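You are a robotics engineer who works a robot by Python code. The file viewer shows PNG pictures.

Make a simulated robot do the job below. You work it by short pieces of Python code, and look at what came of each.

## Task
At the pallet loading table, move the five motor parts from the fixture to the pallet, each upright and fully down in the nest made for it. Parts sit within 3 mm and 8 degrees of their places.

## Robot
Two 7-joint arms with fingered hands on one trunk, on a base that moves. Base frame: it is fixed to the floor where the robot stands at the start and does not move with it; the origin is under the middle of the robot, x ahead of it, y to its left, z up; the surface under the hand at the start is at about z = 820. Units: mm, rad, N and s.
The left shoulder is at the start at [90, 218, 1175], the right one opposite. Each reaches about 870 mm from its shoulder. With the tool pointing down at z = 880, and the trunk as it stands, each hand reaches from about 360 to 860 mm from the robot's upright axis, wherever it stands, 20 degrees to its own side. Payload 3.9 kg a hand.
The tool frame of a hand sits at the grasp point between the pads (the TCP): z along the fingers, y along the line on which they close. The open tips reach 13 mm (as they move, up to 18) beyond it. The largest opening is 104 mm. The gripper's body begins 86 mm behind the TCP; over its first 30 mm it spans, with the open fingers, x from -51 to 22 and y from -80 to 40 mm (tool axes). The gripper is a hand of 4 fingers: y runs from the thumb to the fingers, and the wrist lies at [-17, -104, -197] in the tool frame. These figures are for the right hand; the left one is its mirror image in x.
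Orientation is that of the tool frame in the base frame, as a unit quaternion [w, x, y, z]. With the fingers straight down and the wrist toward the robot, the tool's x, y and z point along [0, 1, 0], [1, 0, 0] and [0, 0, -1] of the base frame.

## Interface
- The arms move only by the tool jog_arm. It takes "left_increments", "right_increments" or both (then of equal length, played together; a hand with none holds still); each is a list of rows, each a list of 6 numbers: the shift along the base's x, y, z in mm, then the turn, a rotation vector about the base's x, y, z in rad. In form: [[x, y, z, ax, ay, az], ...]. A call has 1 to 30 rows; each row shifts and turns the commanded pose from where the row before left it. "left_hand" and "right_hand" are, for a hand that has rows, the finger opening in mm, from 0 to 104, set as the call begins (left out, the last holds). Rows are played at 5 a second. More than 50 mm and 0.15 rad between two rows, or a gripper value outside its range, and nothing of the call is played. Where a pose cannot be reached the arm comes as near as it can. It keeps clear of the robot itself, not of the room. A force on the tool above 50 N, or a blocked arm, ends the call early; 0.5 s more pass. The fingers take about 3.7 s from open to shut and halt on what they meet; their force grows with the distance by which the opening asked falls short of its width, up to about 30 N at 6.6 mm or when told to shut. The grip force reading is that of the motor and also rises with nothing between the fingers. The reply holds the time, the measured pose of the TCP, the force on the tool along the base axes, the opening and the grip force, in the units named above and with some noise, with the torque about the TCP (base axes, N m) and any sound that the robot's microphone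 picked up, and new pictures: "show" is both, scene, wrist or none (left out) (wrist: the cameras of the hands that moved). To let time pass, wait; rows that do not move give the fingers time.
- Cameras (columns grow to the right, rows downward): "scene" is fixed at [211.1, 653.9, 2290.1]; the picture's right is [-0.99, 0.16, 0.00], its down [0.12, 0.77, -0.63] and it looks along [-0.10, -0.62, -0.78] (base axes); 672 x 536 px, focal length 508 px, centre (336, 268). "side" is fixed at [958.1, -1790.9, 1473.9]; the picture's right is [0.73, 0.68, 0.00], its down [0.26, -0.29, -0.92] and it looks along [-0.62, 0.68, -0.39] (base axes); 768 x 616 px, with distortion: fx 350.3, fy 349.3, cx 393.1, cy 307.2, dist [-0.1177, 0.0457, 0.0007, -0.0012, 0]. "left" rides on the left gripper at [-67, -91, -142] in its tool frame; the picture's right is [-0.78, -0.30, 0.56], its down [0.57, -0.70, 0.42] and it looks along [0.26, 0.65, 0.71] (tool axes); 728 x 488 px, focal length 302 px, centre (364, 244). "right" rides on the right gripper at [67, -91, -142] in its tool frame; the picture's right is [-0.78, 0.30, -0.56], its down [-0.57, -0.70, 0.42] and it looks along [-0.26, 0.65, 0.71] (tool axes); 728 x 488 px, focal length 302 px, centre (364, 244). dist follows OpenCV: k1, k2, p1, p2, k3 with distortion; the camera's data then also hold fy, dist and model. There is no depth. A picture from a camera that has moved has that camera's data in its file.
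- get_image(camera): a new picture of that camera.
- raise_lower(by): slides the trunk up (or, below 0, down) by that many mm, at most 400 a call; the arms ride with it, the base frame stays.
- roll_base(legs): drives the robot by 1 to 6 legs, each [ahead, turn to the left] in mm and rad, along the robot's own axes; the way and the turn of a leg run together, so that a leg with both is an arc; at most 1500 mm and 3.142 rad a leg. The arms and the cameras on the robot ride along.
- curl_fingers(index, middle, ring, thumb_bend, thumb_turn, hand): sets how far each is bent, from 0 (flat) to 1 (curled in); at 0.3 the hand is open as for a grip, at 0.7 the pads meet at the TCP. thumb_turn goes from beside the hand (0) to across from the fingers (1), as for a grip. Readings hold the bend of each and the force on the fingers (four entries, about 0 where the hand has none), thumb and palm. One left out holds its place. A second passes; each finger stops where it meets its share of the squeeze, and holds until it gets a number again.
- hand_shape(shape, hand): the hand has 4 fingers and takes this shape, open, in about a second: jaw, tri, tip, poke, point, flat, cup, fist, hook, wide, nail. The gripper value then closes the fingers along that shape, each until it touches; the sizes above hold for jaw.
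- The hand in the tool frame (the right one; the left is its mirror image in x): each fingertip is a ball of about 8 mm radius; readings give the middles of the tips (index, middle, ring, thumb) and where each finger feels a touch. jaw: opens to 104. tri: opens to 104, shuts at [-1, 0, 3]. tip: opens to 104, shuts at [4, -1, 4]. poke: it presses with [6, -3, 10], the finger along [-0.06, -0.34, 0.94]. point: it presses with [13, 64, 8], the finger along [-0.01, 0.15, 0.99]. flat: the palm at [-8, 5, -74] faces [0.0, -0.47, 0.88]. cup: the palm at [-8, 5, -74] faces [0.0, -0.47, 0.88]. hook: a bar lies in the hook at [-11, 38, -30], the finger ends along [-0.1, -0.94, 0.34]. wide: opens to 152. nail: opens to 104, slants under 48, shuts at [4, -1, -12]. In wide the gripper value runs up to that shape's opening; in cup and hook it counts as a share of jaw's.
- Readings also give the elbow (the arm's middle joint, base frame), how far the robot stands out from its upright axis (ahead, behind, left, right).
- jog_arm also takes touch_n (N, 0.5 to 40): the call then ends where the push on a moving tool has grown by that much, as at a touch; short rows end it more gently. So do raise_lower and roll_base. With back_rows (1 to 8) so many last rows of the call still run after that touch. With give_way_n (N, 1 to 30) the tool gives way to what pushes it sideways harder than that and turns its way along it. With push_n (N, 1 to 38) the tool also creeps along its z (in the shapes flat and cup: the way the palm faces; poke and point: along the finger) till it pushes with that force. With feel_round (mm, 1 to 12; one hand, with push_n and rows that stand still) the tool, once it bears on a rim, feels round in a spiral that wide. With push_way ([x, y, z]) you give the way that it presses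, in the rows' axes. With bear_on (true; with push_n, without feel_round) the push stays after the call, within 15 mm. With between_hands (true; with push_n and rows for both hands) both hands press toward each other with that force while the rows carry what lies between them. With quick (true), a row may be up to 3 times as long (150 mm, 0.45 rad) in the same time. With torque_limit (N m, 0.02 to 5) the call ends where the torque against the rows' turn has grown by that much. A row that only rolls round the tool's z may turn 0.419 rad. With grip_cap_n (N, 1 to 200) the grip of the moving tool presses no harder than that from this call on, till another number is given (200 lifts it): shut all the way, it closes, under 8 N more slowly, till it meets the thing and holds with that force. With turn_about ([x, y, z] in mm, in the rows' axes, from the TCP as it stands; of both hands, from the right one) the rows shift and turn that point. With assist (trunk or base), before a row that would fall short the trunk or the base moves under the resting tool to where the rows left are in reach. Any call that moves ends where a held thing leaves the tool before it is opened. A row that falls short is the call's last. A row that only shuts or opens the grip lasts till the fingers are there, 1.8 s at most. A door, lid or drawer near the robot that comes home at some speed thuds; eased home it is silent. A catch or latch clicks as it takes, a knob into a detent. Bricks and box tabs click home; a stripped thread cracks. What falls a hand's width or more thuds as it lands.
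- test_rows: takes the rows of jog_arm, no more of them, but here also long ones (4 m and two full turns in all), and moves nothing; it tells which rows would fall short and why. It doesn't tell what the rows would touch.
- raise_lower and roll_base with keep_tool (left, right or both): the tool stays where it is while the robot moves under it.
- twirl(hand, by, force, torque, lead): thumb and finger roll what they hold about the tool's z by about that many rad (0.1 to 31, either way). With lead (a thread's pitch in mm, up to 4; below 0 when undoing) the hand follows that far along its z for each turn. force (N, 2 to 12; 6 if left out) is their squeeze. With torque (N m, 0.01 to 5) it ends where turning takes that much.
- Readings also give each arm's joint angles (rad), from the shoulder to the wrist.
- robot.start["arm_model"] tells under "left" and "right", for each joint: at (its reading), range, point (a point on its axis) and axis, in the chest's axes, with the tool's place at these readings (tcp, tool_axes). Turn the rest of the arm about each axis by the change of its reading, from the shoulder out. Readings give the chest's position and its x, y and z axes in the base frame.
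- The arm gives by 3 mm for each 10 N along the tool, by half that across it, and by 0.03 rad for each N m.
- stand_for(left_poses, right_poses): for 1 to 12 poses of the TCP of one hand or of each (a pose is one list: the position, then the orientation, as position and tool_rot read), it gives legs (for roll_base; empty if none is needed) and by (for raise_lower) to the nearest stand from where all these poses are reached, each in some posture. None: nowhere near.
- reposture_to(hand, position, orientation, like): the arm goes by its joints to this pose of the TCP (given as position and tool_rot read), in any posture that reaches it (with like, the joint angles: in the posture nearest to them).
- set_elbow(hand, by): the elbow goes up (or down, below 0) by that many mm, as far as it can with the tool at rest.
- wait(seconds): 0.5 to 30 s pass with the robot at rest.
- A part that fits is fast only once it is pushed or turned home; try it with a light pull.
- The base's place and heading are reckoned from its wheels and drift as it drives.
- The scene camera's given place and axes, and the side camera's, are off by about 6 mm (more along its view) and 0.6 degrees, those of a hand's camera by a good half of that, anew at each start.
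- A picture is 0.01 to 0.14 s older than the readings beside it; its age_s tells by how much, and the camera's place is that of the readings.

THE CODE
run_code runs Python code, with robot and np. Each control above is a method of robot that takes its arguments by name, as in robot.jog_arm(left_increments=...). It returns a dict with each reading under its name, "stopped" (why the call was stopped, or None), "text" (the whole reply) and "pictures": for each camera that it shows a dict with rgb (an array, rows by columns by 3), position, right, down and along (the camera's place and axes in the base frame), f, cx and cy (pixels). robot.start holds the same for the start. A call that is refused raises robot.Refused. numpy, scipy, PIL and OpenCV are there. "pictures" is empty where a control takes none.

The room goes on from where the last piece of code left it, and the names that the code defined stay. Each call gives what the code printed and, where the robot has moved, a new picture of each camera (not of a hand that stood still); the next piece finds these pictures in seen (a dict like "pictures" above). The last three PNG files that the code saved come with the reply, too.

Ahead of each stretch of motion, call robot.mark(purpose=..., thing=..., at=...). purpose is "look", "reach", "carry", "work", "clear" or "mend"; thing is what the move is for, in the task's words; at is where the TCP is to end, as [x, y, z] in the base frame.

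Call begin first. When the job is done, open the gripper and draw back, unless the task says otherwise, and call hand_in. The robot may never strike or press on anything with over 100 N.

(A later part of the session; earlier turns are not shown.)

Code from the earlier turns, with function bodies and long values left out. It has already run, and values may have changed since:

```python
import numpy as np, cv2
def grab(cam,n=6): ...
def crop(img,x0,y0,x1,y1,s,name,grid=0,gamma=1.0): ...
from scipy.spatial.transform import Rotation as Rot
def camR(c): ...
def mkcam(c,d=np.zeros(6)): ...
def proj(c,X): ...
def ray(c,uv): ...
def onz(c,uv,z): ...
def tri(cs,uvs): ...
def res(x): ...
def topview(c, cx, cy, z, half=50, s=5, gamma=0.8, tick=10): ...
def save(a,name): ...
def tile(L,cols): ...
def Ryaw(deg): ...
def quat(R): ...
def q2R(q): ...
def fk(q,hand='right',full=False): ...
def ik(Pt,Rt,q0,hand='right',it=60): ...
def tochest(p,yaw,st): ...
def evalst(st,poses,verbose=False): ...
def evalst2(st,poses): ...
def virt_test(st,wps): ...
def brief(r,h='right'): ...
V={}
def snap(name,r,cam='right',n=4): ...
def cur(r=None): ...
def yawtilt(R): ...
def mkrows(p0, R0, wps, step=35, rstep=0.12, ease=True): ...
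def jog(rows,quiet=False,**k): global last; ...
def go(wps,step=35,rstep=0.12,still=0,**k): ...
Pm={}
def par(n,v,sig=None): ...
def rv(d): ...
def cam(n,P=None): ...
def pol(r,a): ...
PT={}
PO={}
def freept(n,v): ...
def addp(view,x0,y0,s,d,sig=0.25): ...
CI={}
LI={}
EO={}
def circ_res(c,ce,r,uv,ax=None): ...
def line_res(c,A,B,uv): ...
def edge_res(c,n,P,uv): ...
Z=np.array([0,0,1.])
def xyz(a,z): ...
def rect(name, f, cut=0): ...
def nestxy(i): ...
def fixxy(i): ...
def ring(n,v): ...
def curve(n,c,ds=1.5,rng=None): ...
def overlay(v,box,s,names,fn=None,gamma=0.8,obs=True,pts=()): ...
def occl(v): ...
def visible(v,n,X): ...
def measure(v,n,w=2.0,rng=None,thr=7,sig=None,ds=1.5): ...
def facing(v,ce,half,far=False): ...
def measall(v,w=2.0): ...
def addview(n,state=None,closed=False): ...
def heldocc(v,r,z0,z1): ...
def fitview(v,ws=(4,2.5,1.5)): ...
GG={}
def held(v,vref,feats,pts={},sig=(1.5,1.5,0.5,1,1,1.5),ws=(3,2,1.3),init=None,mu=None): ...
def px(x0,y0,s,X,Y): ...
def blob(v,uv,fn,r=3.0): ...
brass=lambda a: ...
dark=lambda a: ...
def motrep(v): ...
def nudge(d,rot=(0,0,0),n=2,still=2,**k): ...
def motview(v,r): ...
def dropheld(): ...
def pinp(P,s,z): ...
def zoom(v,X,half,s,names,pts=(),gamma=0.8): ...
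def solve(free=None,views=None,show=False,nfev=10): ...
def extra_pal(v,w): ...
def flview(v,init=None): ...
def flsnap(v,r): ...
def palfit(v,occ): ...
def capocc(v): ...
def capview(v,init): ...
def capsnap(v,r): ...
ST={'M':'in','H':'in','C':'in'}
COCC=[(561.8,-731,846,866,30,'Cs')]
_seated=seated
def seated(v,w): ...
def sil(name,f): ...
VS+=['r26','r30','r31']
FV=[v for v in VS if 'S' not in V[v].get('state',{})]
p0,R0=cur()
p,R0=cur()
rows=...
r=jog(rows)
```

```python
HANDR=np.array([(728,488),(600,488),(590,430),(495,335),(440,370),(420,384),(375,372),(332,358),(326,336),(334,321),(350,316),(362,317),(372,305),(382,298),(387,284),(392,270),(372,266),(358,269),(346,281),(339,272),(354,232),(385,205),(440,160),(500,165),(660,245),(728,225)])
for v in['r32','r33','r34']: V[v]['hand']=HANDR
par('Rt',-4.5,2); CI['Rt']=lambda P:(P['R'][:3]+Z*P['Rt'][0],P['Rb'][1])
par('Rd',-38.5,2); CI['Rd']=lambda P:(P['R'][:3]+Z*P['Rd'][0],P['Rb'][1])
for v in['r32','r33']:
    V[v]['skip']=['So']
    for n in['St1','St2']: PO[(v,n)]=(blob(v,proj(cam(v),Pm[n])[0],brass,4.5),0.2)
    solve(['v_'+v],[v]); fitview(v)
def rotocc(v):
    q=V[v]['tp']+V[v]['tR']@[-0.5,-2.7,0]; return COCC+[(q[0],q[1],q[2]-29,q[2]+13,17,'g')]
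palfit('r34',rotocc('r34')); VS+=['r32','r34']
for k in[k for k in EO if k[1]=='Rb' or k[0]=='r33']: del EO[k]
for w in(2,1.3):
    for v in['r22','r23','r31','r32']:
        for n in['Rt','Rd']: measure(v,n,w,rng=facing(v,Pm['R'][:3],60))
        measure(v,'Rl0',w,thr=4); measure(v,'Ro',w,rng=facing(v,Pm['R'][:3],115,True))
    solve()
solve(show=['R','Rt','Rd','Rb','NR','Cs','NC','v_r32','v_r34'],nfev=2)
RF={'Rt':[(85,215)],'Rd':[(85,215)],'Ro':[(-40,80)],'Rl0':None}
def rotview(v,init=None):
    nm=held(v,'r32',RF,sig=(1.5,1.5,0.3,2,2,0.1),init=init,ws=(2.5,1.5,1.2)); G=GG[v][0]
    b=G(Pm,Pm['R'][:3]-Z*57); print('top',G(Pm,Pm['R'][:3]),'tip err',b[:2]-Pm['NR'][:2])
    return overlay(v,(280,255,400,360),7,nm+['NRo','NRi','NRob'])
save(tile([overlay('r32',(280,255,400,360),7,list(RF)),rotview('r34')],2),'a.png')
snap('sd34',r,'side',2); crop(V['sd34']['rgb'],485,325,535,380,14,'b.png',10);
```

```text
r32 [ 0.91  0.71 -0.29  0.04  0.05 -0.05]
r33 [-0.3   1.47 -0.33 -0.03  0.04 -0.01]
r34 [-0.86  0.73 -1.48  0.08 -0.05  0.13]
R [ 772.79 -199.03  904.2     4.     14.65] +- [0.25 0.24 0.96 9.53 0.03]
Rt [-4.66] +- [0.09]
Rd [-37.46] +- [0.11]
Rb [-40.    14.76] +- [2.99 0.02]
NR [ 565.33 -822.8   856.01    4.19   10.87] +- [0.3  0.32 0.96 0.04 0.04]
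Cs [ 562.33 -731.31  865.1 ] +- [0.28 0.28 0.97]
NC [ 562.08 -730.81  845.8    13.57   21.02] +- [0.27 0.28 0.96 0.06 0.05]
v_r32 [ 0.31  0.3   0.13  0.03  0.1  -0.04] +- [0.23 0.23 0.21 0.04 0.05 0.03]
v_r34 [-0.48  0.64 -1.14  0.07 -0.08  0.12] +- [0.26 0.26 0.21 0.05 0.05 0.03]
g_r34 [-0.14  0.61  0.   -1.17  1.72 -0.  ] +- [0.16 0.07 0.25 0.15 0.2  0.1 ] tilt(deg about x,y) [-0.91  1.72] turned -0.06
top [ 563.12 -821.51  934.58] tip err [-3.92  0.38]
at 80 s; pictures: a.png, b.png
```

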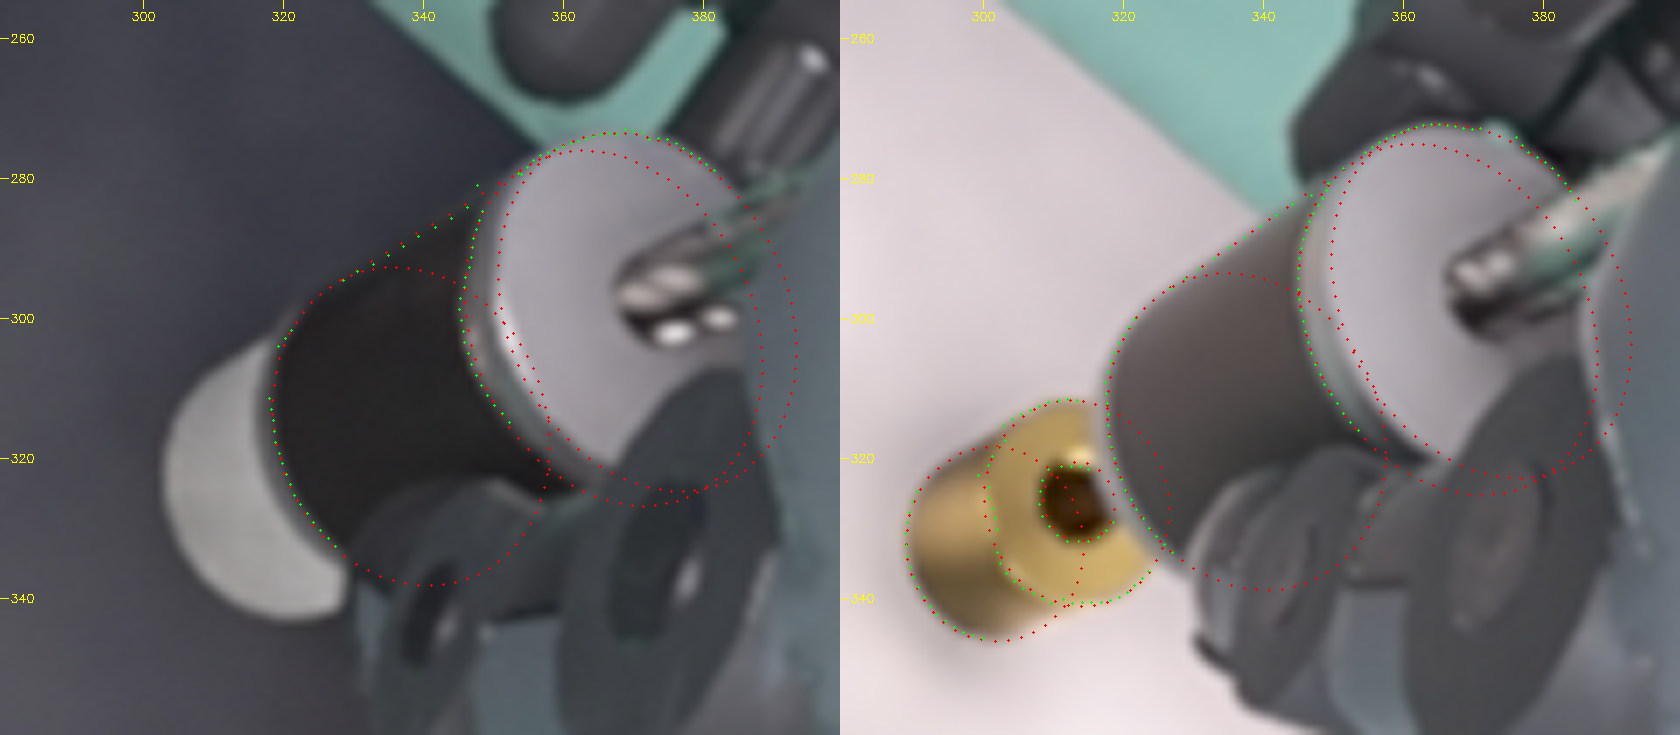

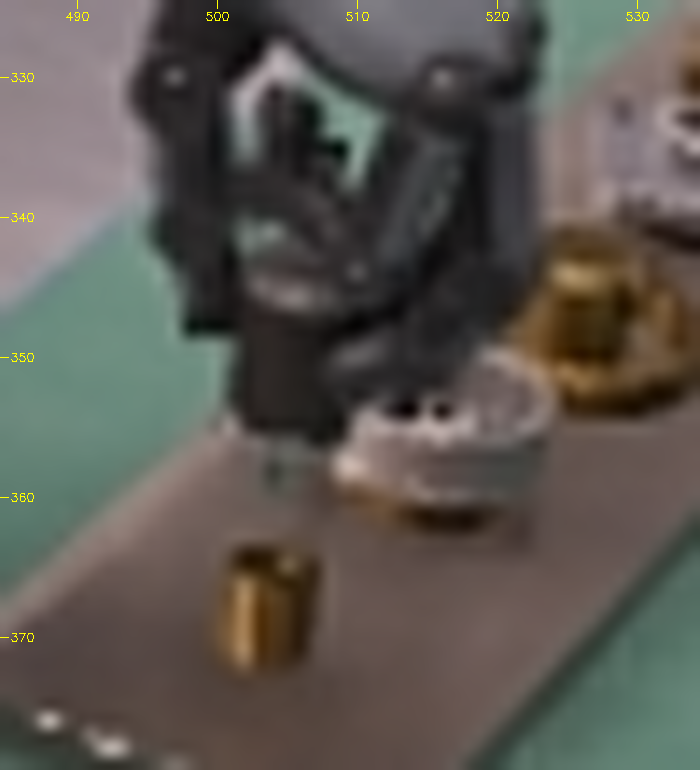

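```python
def rotsnap(v,r):
    snap(v,r,'right',3); addview(v,dict(ST,R='held'),True); V[v]['hand']=HANDR; palfit(v,rotocc(v)); save(rotview(v,Pm['g_r34']),'a.png')
r=nudge([2.7,-1.3,-12],[0.9,-1.7,0]); rotsnap('r35',r)
```

```text
t 80.9 stopped None
  position [567.2, -823.5, 910.3]
  tool_rot [0.006, 0.655, 0.755, 0.014]
  contact_force [-0.2, 0.2, -1.5]
  wrist_torque [0.0, -0.02, 0.01]
  grip_width 18.1
  grasp_force 13.9
  bend [0.64, 0.66, 1.0, 0.6, 1.0]
  finger forces [7.5, 5.7, 0.1, 0.0, 12.4, 0.0]
  fingertips [[7.5, 14.7, 3.4], [-10.9, 13.1, 3.8], [-29.5, -4.2, -63.9], [-0.9, -23.8, 2.3]]
  joint angles [-0.304, 1.506, -0.429, 1.531, 2.257, -0.251, -0.892]
  * left_mean force [0.05, -0.21, -0.17]
  * right_mean force [-0.24, -0.32, -2.15]
  * right_touch [[5.7, 10.2, 3.5], [-7.3, 8.8, 4.2], None, [0.3, -18.3, 3.1]]
  * right joints allow a turn about the tool's z of [0.0, -2.618]
  base [187.6, -244.2, 0.008] chest [183.4, -245.8, 1391.8]
  yaw,tilt (np.float64(8.105749872376833), array([ 0.76, -1.57]))
r35 [ 0.09  0.27  0.27  0.07 -0.01  0.11]
g_r35 [-0.1   0.65  0.06 -1.22  1.74 -0.  ] +- [0.17 0.06 0.25 0.15 0.2  0.1 ] tilt(deg about x,y) [-0.14  0.19] turned -0.02
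top [ 565.16 -823.58  922.86] tip err [-0.35 -0.91]
at 81 s; pictures: scene, right, side, a.png
```

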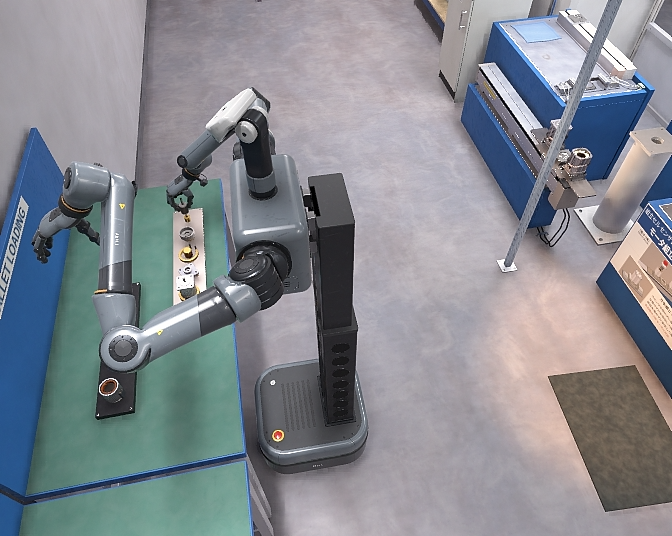

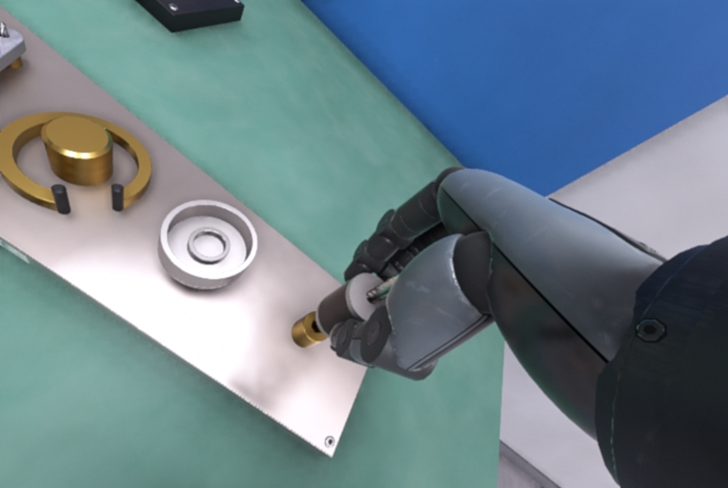

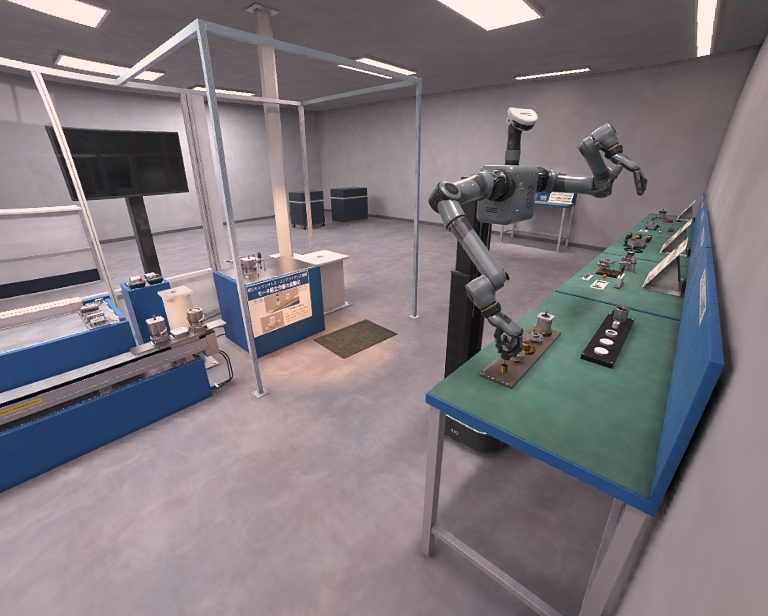

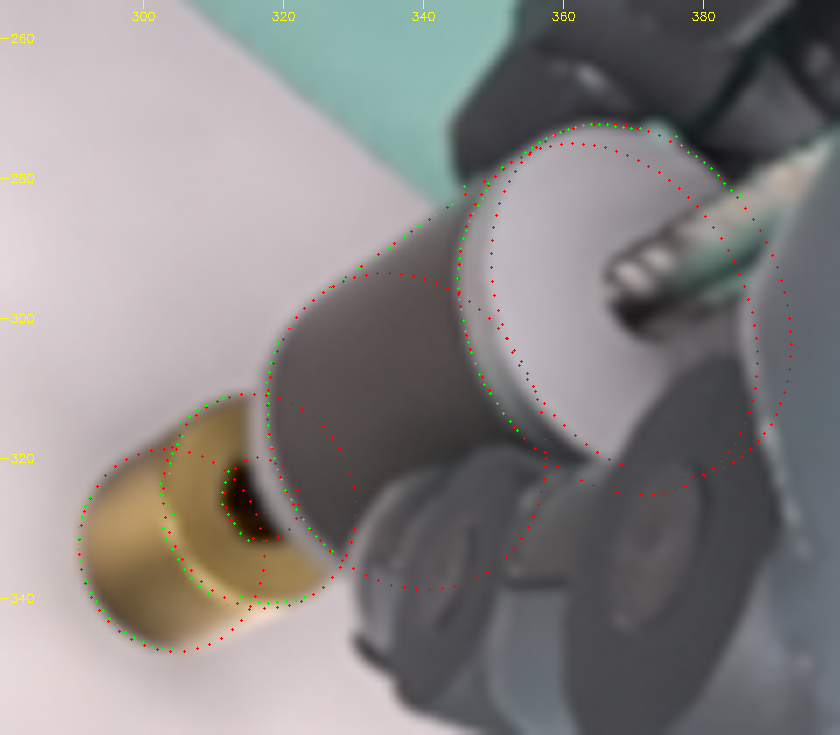

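```python
r=jog([[0.5,0.6,-2,0,0,0],[0,0,-2,0,0,0],[0]*6,[0]*6],touch_n=3); rotsnap('r36',r)
```

```text
t 81.9 stopped None
  position [569.0, -822.4, 905.7]
  tool_rot [0.006, 0.656, 0.755, 0.014]
  contact_force [-0.7, 0.3, -2.1]
  wrist_torque [0.0, -0.02, -0.02]
  grip_width 18.1
  grasp_force 14.1
  bend [0.64, 0.66, 1.0, 0.6, 1.0]
  finger forces [7.4, 5.5, 0.0, 0.0, 12.5, 0.0]
  fingertips [[7.5, 14.7, 3.4], [-10.9, 13.1, 3.8], [-29.5, -4.2, -63.9], [-0.9, -23.8, 2.3]]
  joint angles [-0.291, 1.492, -0.44, 1.52, 2.244, -0.251, -0.888]
  * left_mean force [0.6, -0.07, -0.03]
  * right_mean force [0.01, 0.22, -2.49]
  * right_touch [[6.1, 10.7, 4.2], [-7.9, 9.2, 4.1], None, [0.7, -18.8, 2.6]]
  * right joints allow a turn about the tool's z of [0.0, -2.618]
  base [187.6, -244.2, 0.008] chest [183.4, -246.1, 1391.8]
  yaw,tilt (np.float64(8.019201524073463), array([ 0.76, -1.57]))
r36 [ 0.46  1.05 -0.5   0.09 -0.04  0.12]
g_r36 [-0.15  0.61  0.03 -1.18  1.74 -0.  ] +- [0.17 0.06 0.25 0.15 0.2  0.1 ] tilt(deg about x,y) [-0.1   0.22] turned -0.09
top [ 565.79 -823.35  918.97] tip err [ 0.24 -0.64]
at 82 s; pictures: scene, right, side, a.png
```

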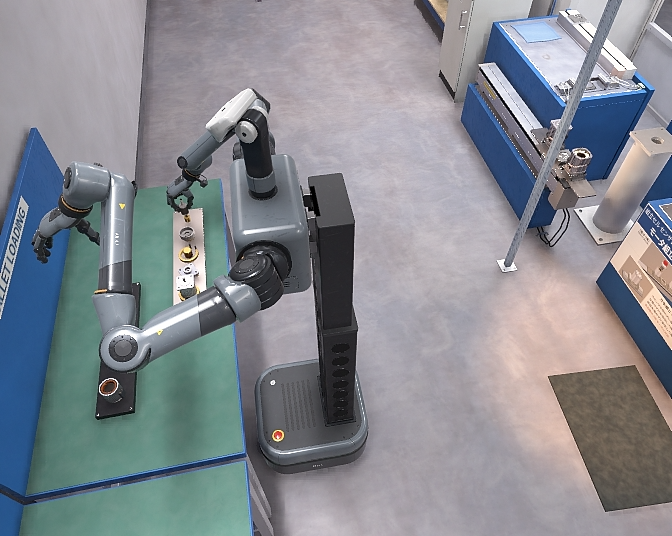

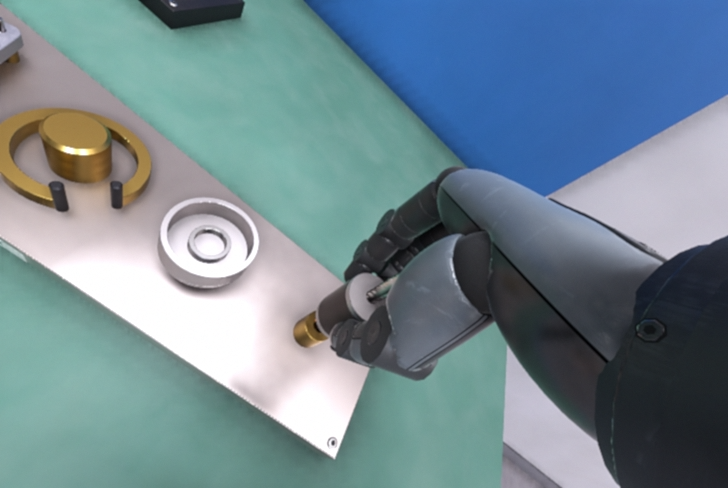

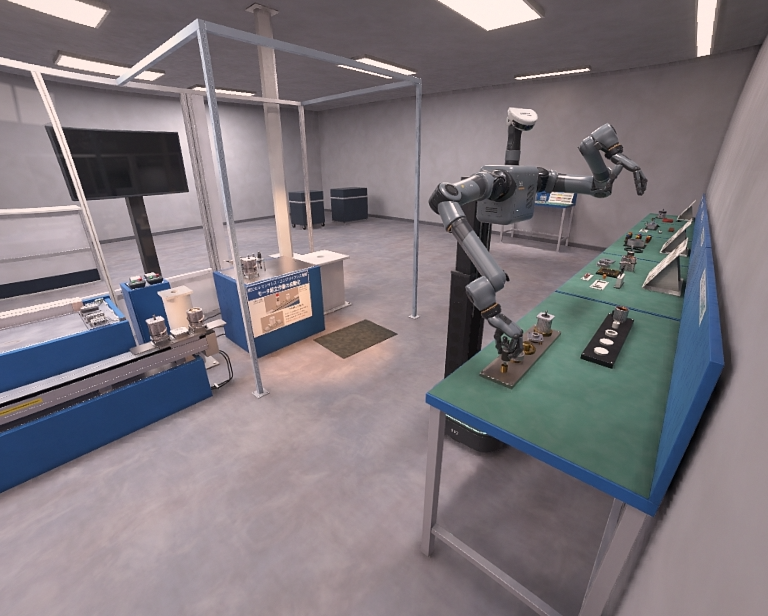

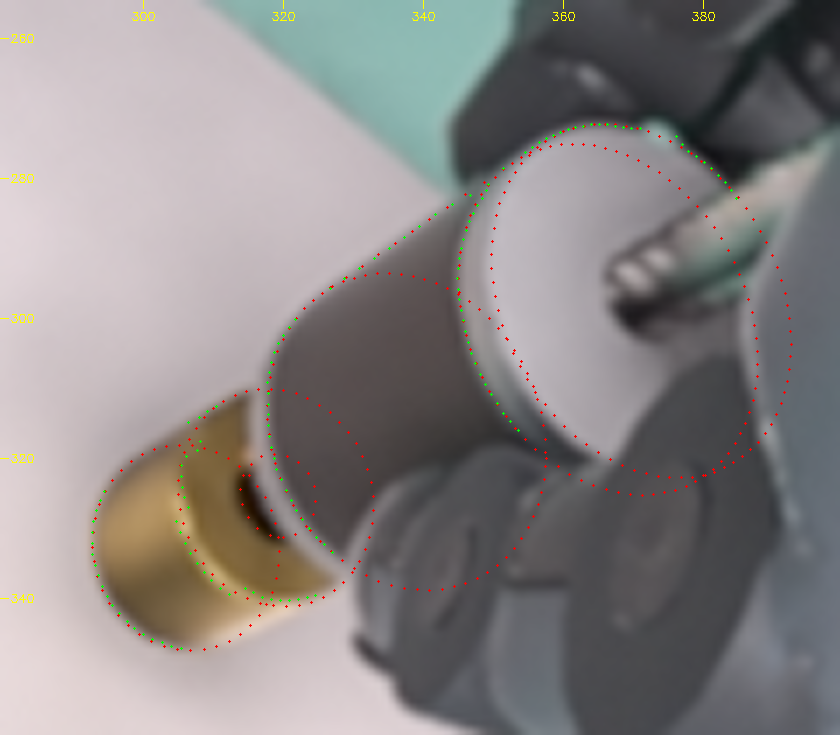

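```python
rows=[[0,0.4,-1,0,0,0]]+[[0,0,-1.5,0,0,0]]*4+[[0,0,-2.3,0,0,0]]*8
r=jog(rows,touch_n=4); rotsnap('r37',r)
```

```text
t 85.0 stopped stopped in row 13 (right hand): the force on the tool changed by as much as was asked; the commanded pose now lies on the row's line, as far along as the tool got
  position [568.6, -823.4, 885.7]
  tool_rot [0.005, 0.656, 0.755, 0.013]
  contact_force [0.1, 0.7, -1.3]
  wrist_torque [0.01, 0.03, 0.02]
  grip_width 18.2
  grasp_force 13.5
  bend [0.64, 0.65, 1.0, 0.6, 1.0]
  finger forces [8.5, 4.9, 0.1, 0.1, 12.8, 0.1]
  fingertips [[7.5, 14.7, 3.4], [-10.6, 14.1, 4.0], [-29.5, -4.2, -63.9], [-0.9, -23.8, 2.3]]
  joint angles [-0.251, 1.421, -0.463, 1.461, 2.199, -0.269, -0.902]
  * right_touch [[5.9, 10.2, 4.1], [-7.8, 9.0, 4.2], None, [-0.2, -18.5, 2.7]]
  * right joints allow a turn about the tool's z of [0.0, -1.396]
  * stopped in row 13 (right hand) the force on the tool changed by as much as was asked; the commanded pose now lies on the row's line, as far along as the tool got
  base [187.6, -244.2, 0.008] chest [183.0, -245.4, 1391.3]
  yaw,tilt (np.float64(8.019805428297916), array([ 0.75, -1.41]))
r37 [ 0.02  0.32 -0.21  0.07 -0.01  0.08]
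g_r37 [-0.07  0.61 -0.04  1.36  2.79  0.  ] +- [0.17 0.06 0.24 0.15 0.19 0.1 ] tilt(deg about x,y) [2.41 1.39] turned -0.08
top [ 566.2  -824.41  898.67] tip err [-0.51  0.78]
at 85 s; pictures: scene, right, side, a.png
```

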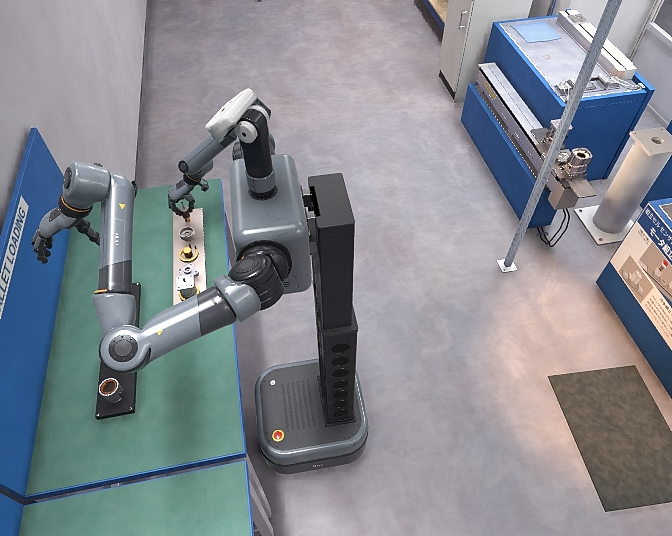

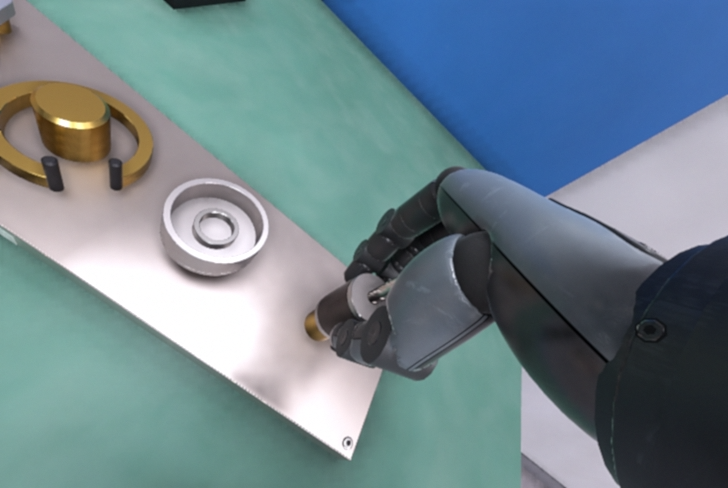

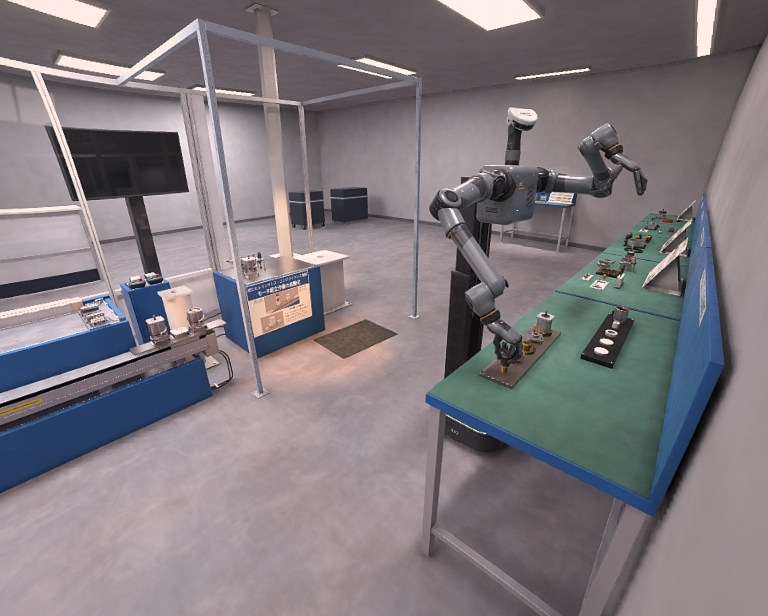

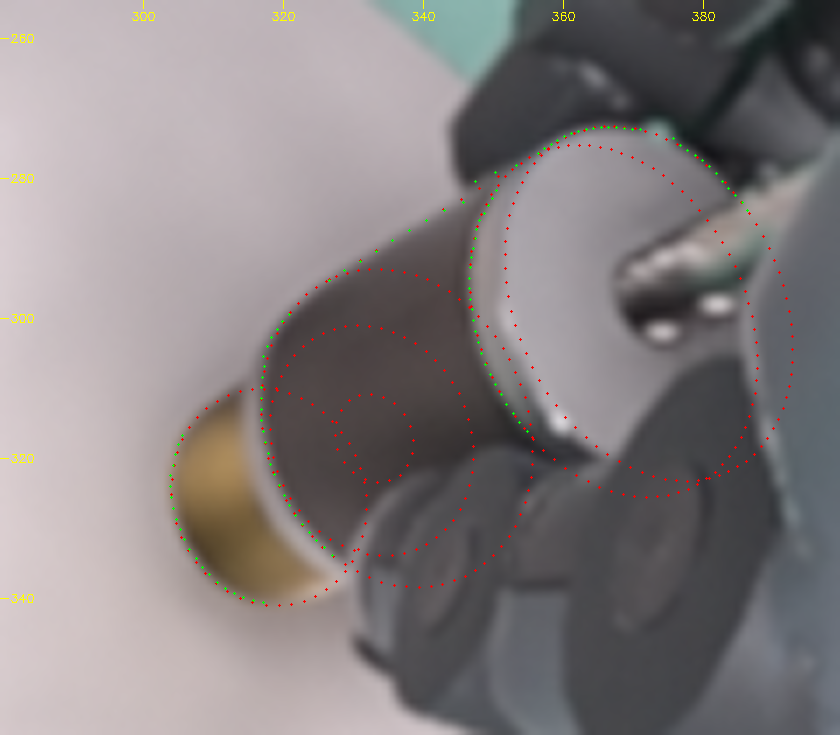

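```python
robot.mark(purpose='clear',thing='rotor',at=[568,-823,950])
r=jog([[0]*6],right_hand=50,quiet=True); print(r['right_grip_width'],r['right_finger forces'],cur()[0],r['right_fingertips'])
rotsnap('r38',r)
p0,R0=cur()
W=[((p0[0],p0[1],945),8),((p0[0]+25,p0[1]+15,957),10),((670,-660,958),16),((720,-480,958),22),((765,-170,945),31),((771.3,-106.3,920),32),((771.3,-106.3,888),32),((771.3,-106.3,925),32),((730,-420,925),62),((670,-620,925),92),((559,-637,915),105.4),((559,-637,872),105.4),((559,-637,960),105.4)]
rows=[];pp,RR=p0,R0
for w in W:
    rows.append([float(a) for a in np.r_[np.array(w[0])-pp,Rot.from_matrix(Ryaw(w[1])@RR.T).as_rotvec()]]); pp,RR=np.array(w[0]),Ryaw(w[1])
print(robot.test_rows(right_increments=rows)['text'])
```

```text
49.3 [0.0, 0.0, 0.1, 0.1, 0.0, 0.0] [ 568.5 -821.3  885.2] [[10.7, 32.6, 4.1], [-11.0, 32.7, 4.1], [-30.2, -7.6, -55.3], [0.1, -33.7, 2.4]]
r38 [0.79 0.87 0.04 0.06 0.04 0.04]
g_r38 [-0.7   0.57 -0.03  0.1   2.45 -0.  ] +- [0.18 0.07 0.25 0.15 0.21 0.1 ] tilt(deg about x,y) [1.08 0.88] turned -0.09
top [ 565.82 -823.35  898.5 ] tip err [-0.38  0.52]
every row is in reach
right fingertips at the last pose, as now bent (base frame): [[541.0, -609.0, 956.0], [561.0, -604.0, 956.0], [590.0, -638.0, 1015.0], [568.0, -671.0, 957.0]]
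at 86 s; pictures: scene, right, side, a.png
```

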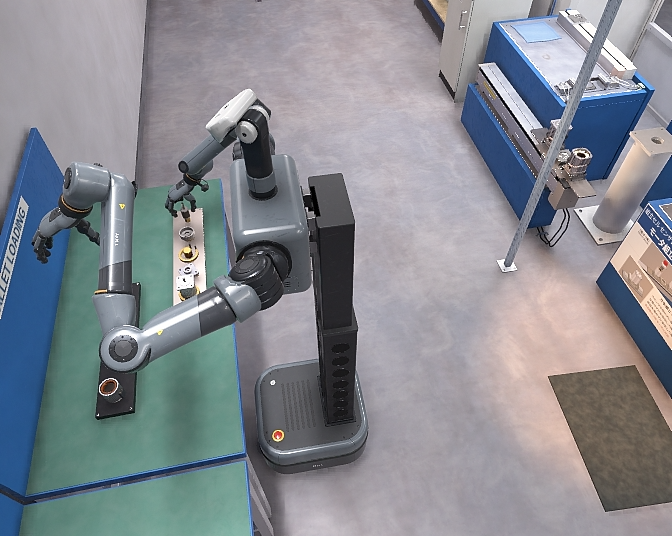

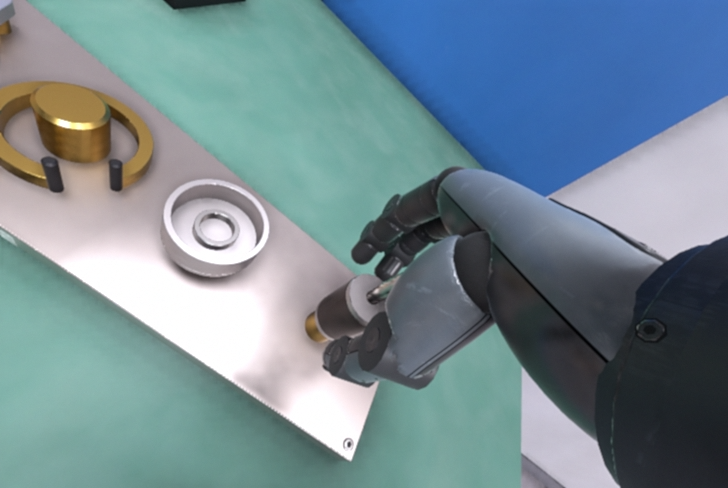

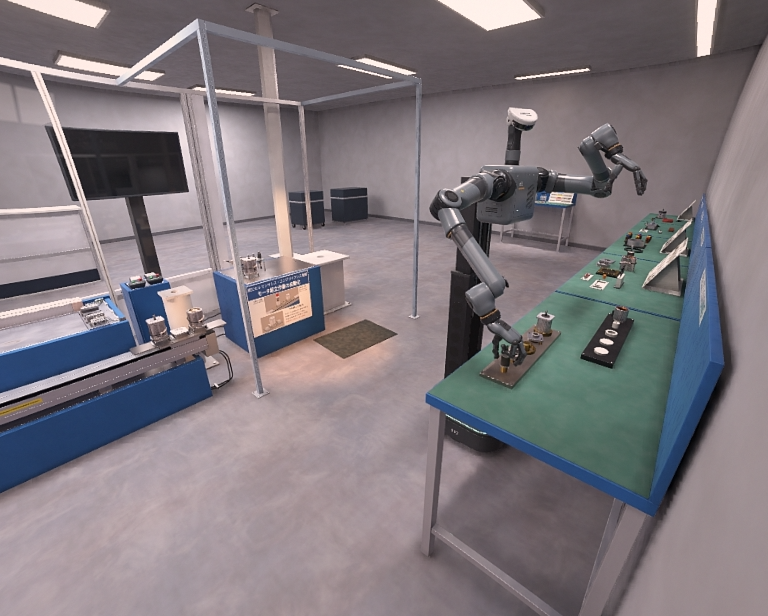

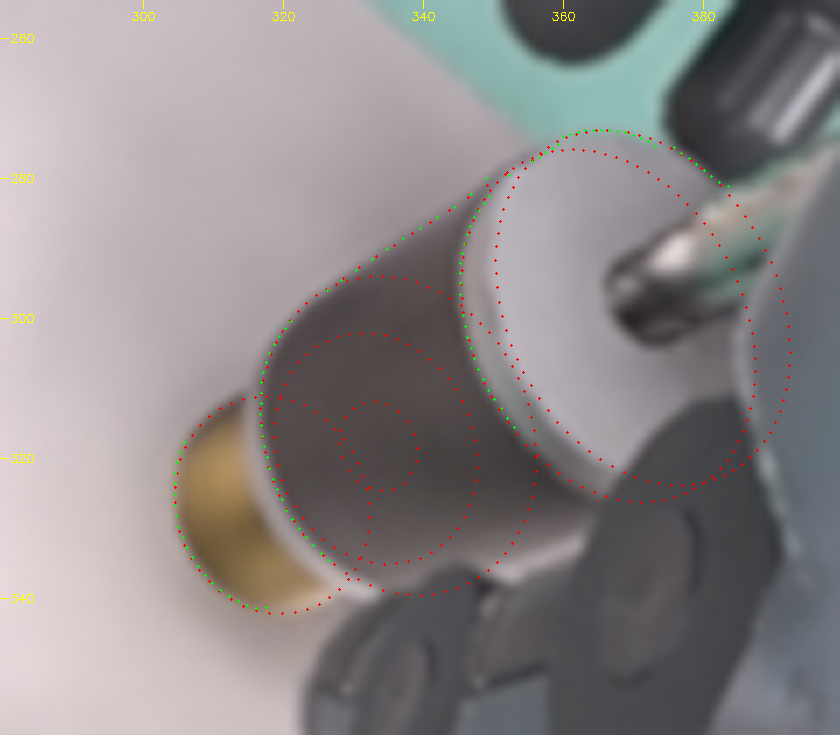

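```python
robot.mark(purpose='reach',thing='stator',at=[771,-106,888])
r=go(W[:6],step=40,still=1,right_hand=80)
ST['R']='in'
snap('r39',r,'right',4); addview('r39',ST,True)
overlay('r39',(240,225,420,405),6,['Si'],'a.png',pts=['St1','St2']);
```

```text
t 91.8 stopped None
  position [770.2, -107.5, 920.9]
  tool_rot [0.001, 0.488, 0.873, 0.001]
  contact_force [0.0, -0.3, -0.5]
  wrist_torque [0.01, -0.01, -0.02]
  grip_width 81.5
  grasp_force 0.0
  bend [0.39, 0.4, 0.95, 0.39, 0.99]
  finger forces [0.1, 0.0, 0.0, 0.0, 0.0, 0.0]
  fingertips [[11.0, 47.9, 4.7], [-10.8, 47.9, 4.0], [-29.5, -6.3, -54.3], [0.1, -47.7, 3.3]]
  joint angles [0.759, 0.084, -1.143, 1.084, 0.304, -0.822, 0.747]
  * right joints allow a turn about the tool's z of [0.698, -0.873]
  base [187.5, -244.2, 0.008] chest [182.9, -245.3, 1391.5]
  yaw,tilt (np.float64(31.590379345450607), array([ 0.04, -0.16]))
at 92 s; pictures: scene, right, side, a.png
```

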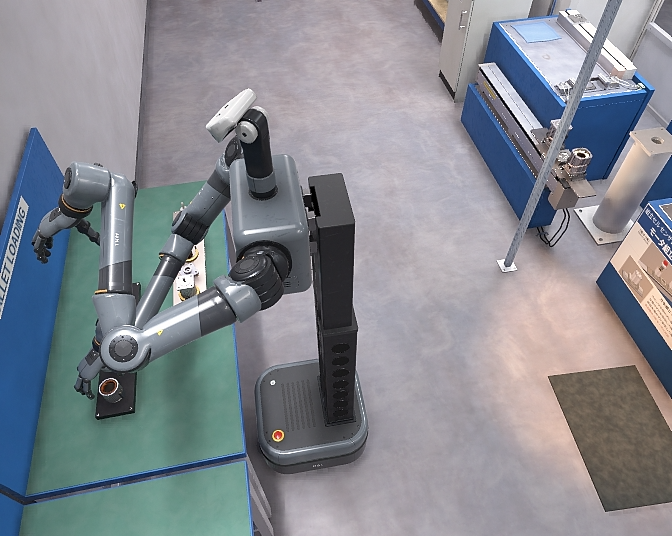

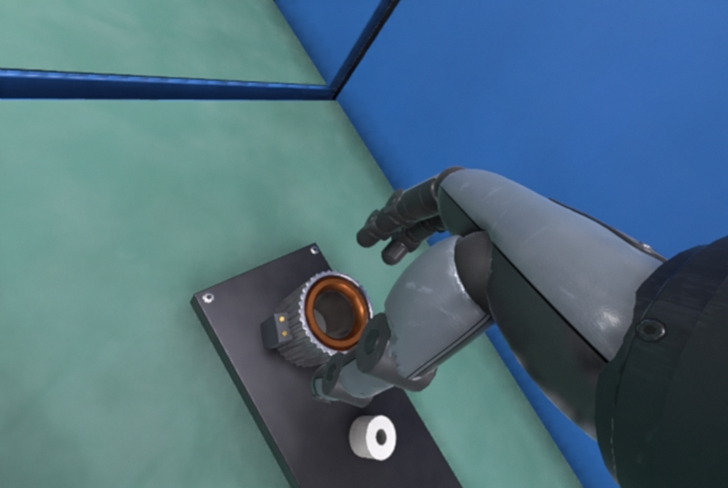

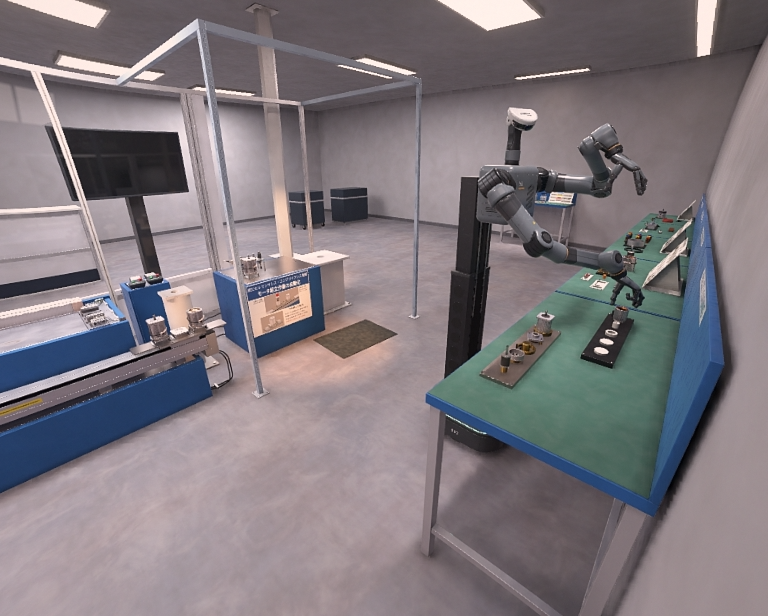

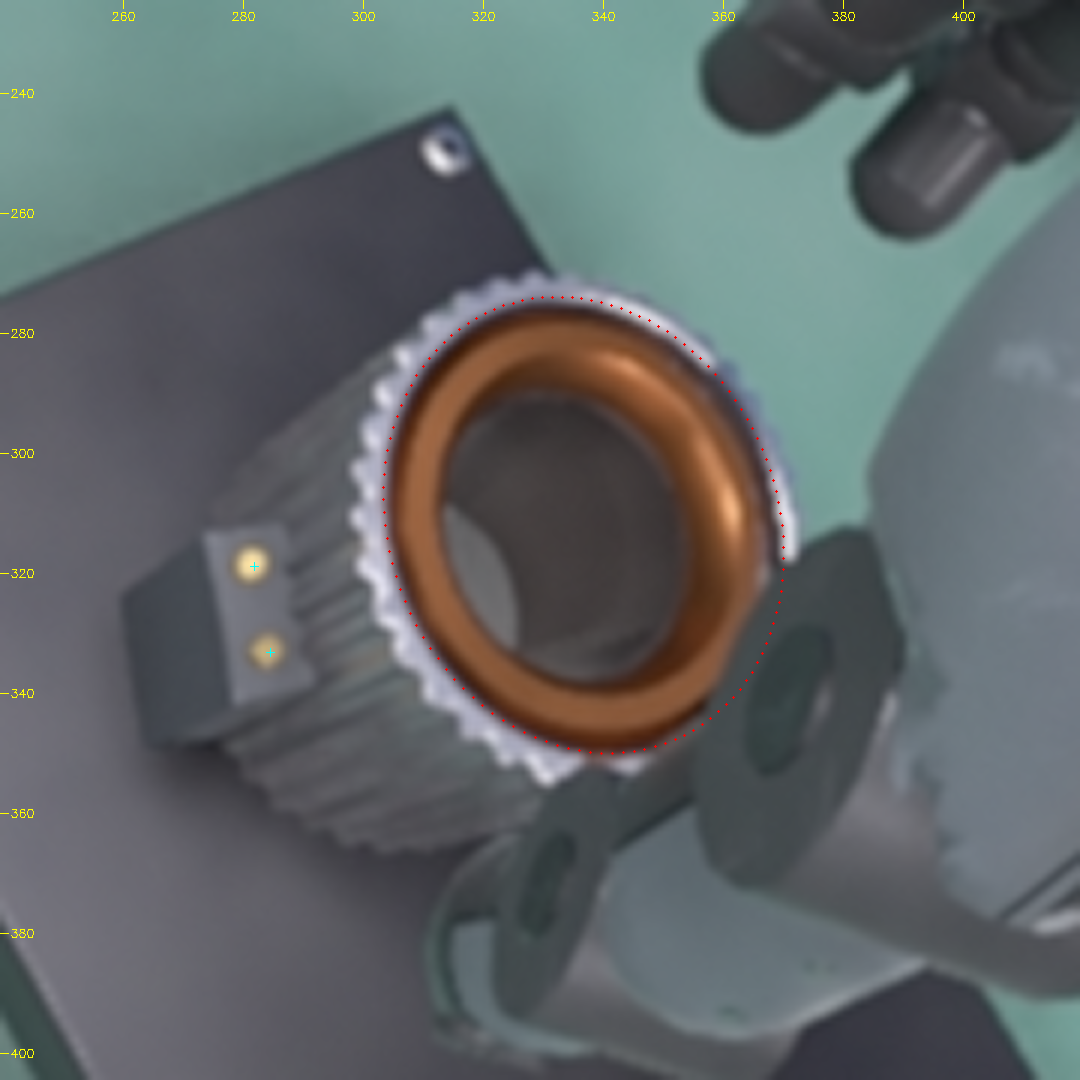

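```python
dropheld()
for v in['r35','r36','r37','r38']:
    for k in[k for k in EO if k[0]==v]: del EO[k]
par('K',[163,36,9,-18,-49],[5,3,2,3,3]); par('KT',[32,4.4,-16],3)
def kp(P,r,t,z): return P['S'][:3]+pol(r,P['K'][0])+pol(t,P['K'][0]+90)+Z*z
PT['St1']=lambda P:kp(P,P['KT'][0],-P['KT'][1],P['KT'][2]); PT['St2']=lambda P:kp(P,P['KT'][0],P['KT'][1],P['KT'][2])
for n,s,j in[('Ka',-1,3),('Kb',1,3),('Kc',-1,4),('Kd',1,4)]: PT[n]=lambda P,s=s,j=j:kp(P,P['K'][1],s*P['K'][2],P['K'][j])
def seg(n,a,b,f=0.15): LI[n]=lambda P,c=None:((1-f)*PT[a](P)+f*PT[b](P),f*PT[a](P)+(1-f)*PT[b](P))
seg('Sk0','Ka','Kb'); seg('Sk1','Kc','Kd'); seg('Sk2','Ka','Kc'); seg('Sk3','Kb','Kd')
addp('r39',240,225,6,dict(Ka=(203,535),Kb=(232,706),Kc=(121,598),Kd=(145,750),F2=(447,150)),0.5)
addp('r31',110,120,6,dict(Ka=(229,748),Kb=(331,908),Kd=(306,1003)),0.5)
PO[('r39','F1')]=(np.array([208.2,297.3]),0.8)
for n in['St1','St2']: PO[('r39',n)]=(blob('r39',proj(cam('r39'),Pm[n])[0],brass,4),0.2)
V['r39']['skip']=['So']; fitview('r39'); VS+=['r39']; solve()
for w in(2,1.3):
    for v in['r31','r32','r39']:
        for k in range(4): measure(v,'Sk%d'%k,w,thr=3)
    solve()
for v in['r25','r26','r30','r34']:
    pass
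solve(show=['S','K','KT','v_r39','NS','skA','skB'],nfev=2)
tgt=Pm['S'][:3]+pol(2.3,32)+pol(0.8,122); tgt[2]=889; print(tgt)
r=go([(tgt,32)],step=14,right_hand=68,quiet=True)
print(cur()[0],yawtilt(cur()[1]),r['right_fingertips'],r['right_finger forces'])
snap('r40',r,'right',3); addview('r40',ST,True)
r=jog([[0]*6]*4,right_hand=0,grip_cap_n=20)
snap('r41',r,'right',3); addview('r41',dict(ST,S='held'),True)
SK=['Sk%d'%k for k in range(4)]
save(tile([overlay(v,(270,225,420,375),5,['Si']+SK,pts=['St1','St2'],gamma=0.6) for v in['r40','r41']],2),'a.png')
```

```text
r39 [-0.17 -0.18  0.46 -0.05  0.05 -0.1 ]
S [ 769.7  -106.93  897.61   24.77   27.3 ] +- [0.27 0.27 0.97 0.04 0.07]
K [162.52  35.22   8.89 -19.26 -48.27] +- [0.13 0.09 0.04 0.24 0.28]
KT [ 31.8    4.47 -17.14] +- [0.09 0.04 0.21]
v_r39 [-0.15 -0.11  0.34 -0.03  0.05 -0.09] +- [0.27 0.3  0.3  0.06 0.06 0.04]
NS [ 559.07 -638.62  844.1    28.49   35.92] +- [0.24 0.25 0.96 0.03 0.03]
skA [ 552.04 -672.26  857.53] +- [0.36 0.31 1.1 ]
skB [ 531.17 -658.62  857.55] +- [0.32 0.3  1.09]
[ 771.23 -105.04  889.  ]
[ 772.7 -103.5  888.5] (np.float64(32.10233761695272), array([ 0.04, -0.16])) [[11.6, 40.5, 4.8], [-11.2, 41.6, 3.8], [-29.5, -6.3, -54.3], [-0.2, -42.2, 2.5]] [0.0, 0.0, 0.0, 0.0, 0.1, 0.0]
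t 95.1 stopped None
  position [773.1, -103.4, 888.4]
  tool_rot [0.0, 0.484, 0.875, 0.001]
  contact_force [0.0, -0.4, 0.9]
  wrist_torque [-0.01, 0.04, -0.03]
  grip_width 44.4
  grasp_force 20.0
  bend [0.55, 0.56, 1.0, 0.5, 1.0]
  finger forces [10.5, 9.6, 0.0, 0.1, 19.1, 0.0]
  fingertips [[9.0, 27.3, 3.9], [-11.6, 25.8, 4.3], [-29.4, -7.2, -61.9], [-1.1, -38.3, 2.8]]
  joint angles [0.761, 0.016, -1.168, 0.916, 0.3, -0.709, 0.738]
  * left_mean force [-0.16, 0.07, -0.01]
  * right_mean force [0.1, -0.03, -0.18]
  * right_touch [[9.0, 21.7, 3.8], [-10.3, 20.9, 4.3], None, [0.4, -32.4, 2.9]]
  * right joints allow a turn about the tool's z of [0.524, -0.524]
  base [187.6, -244.2, 0.008] chest [185.3, -244.1, 1393.0]
  yaw,tilt (np.float64(32.102228170849756), array([ 0.1 , -0.06]))
at 95 s; pictures: scene, right, side, a.png
```

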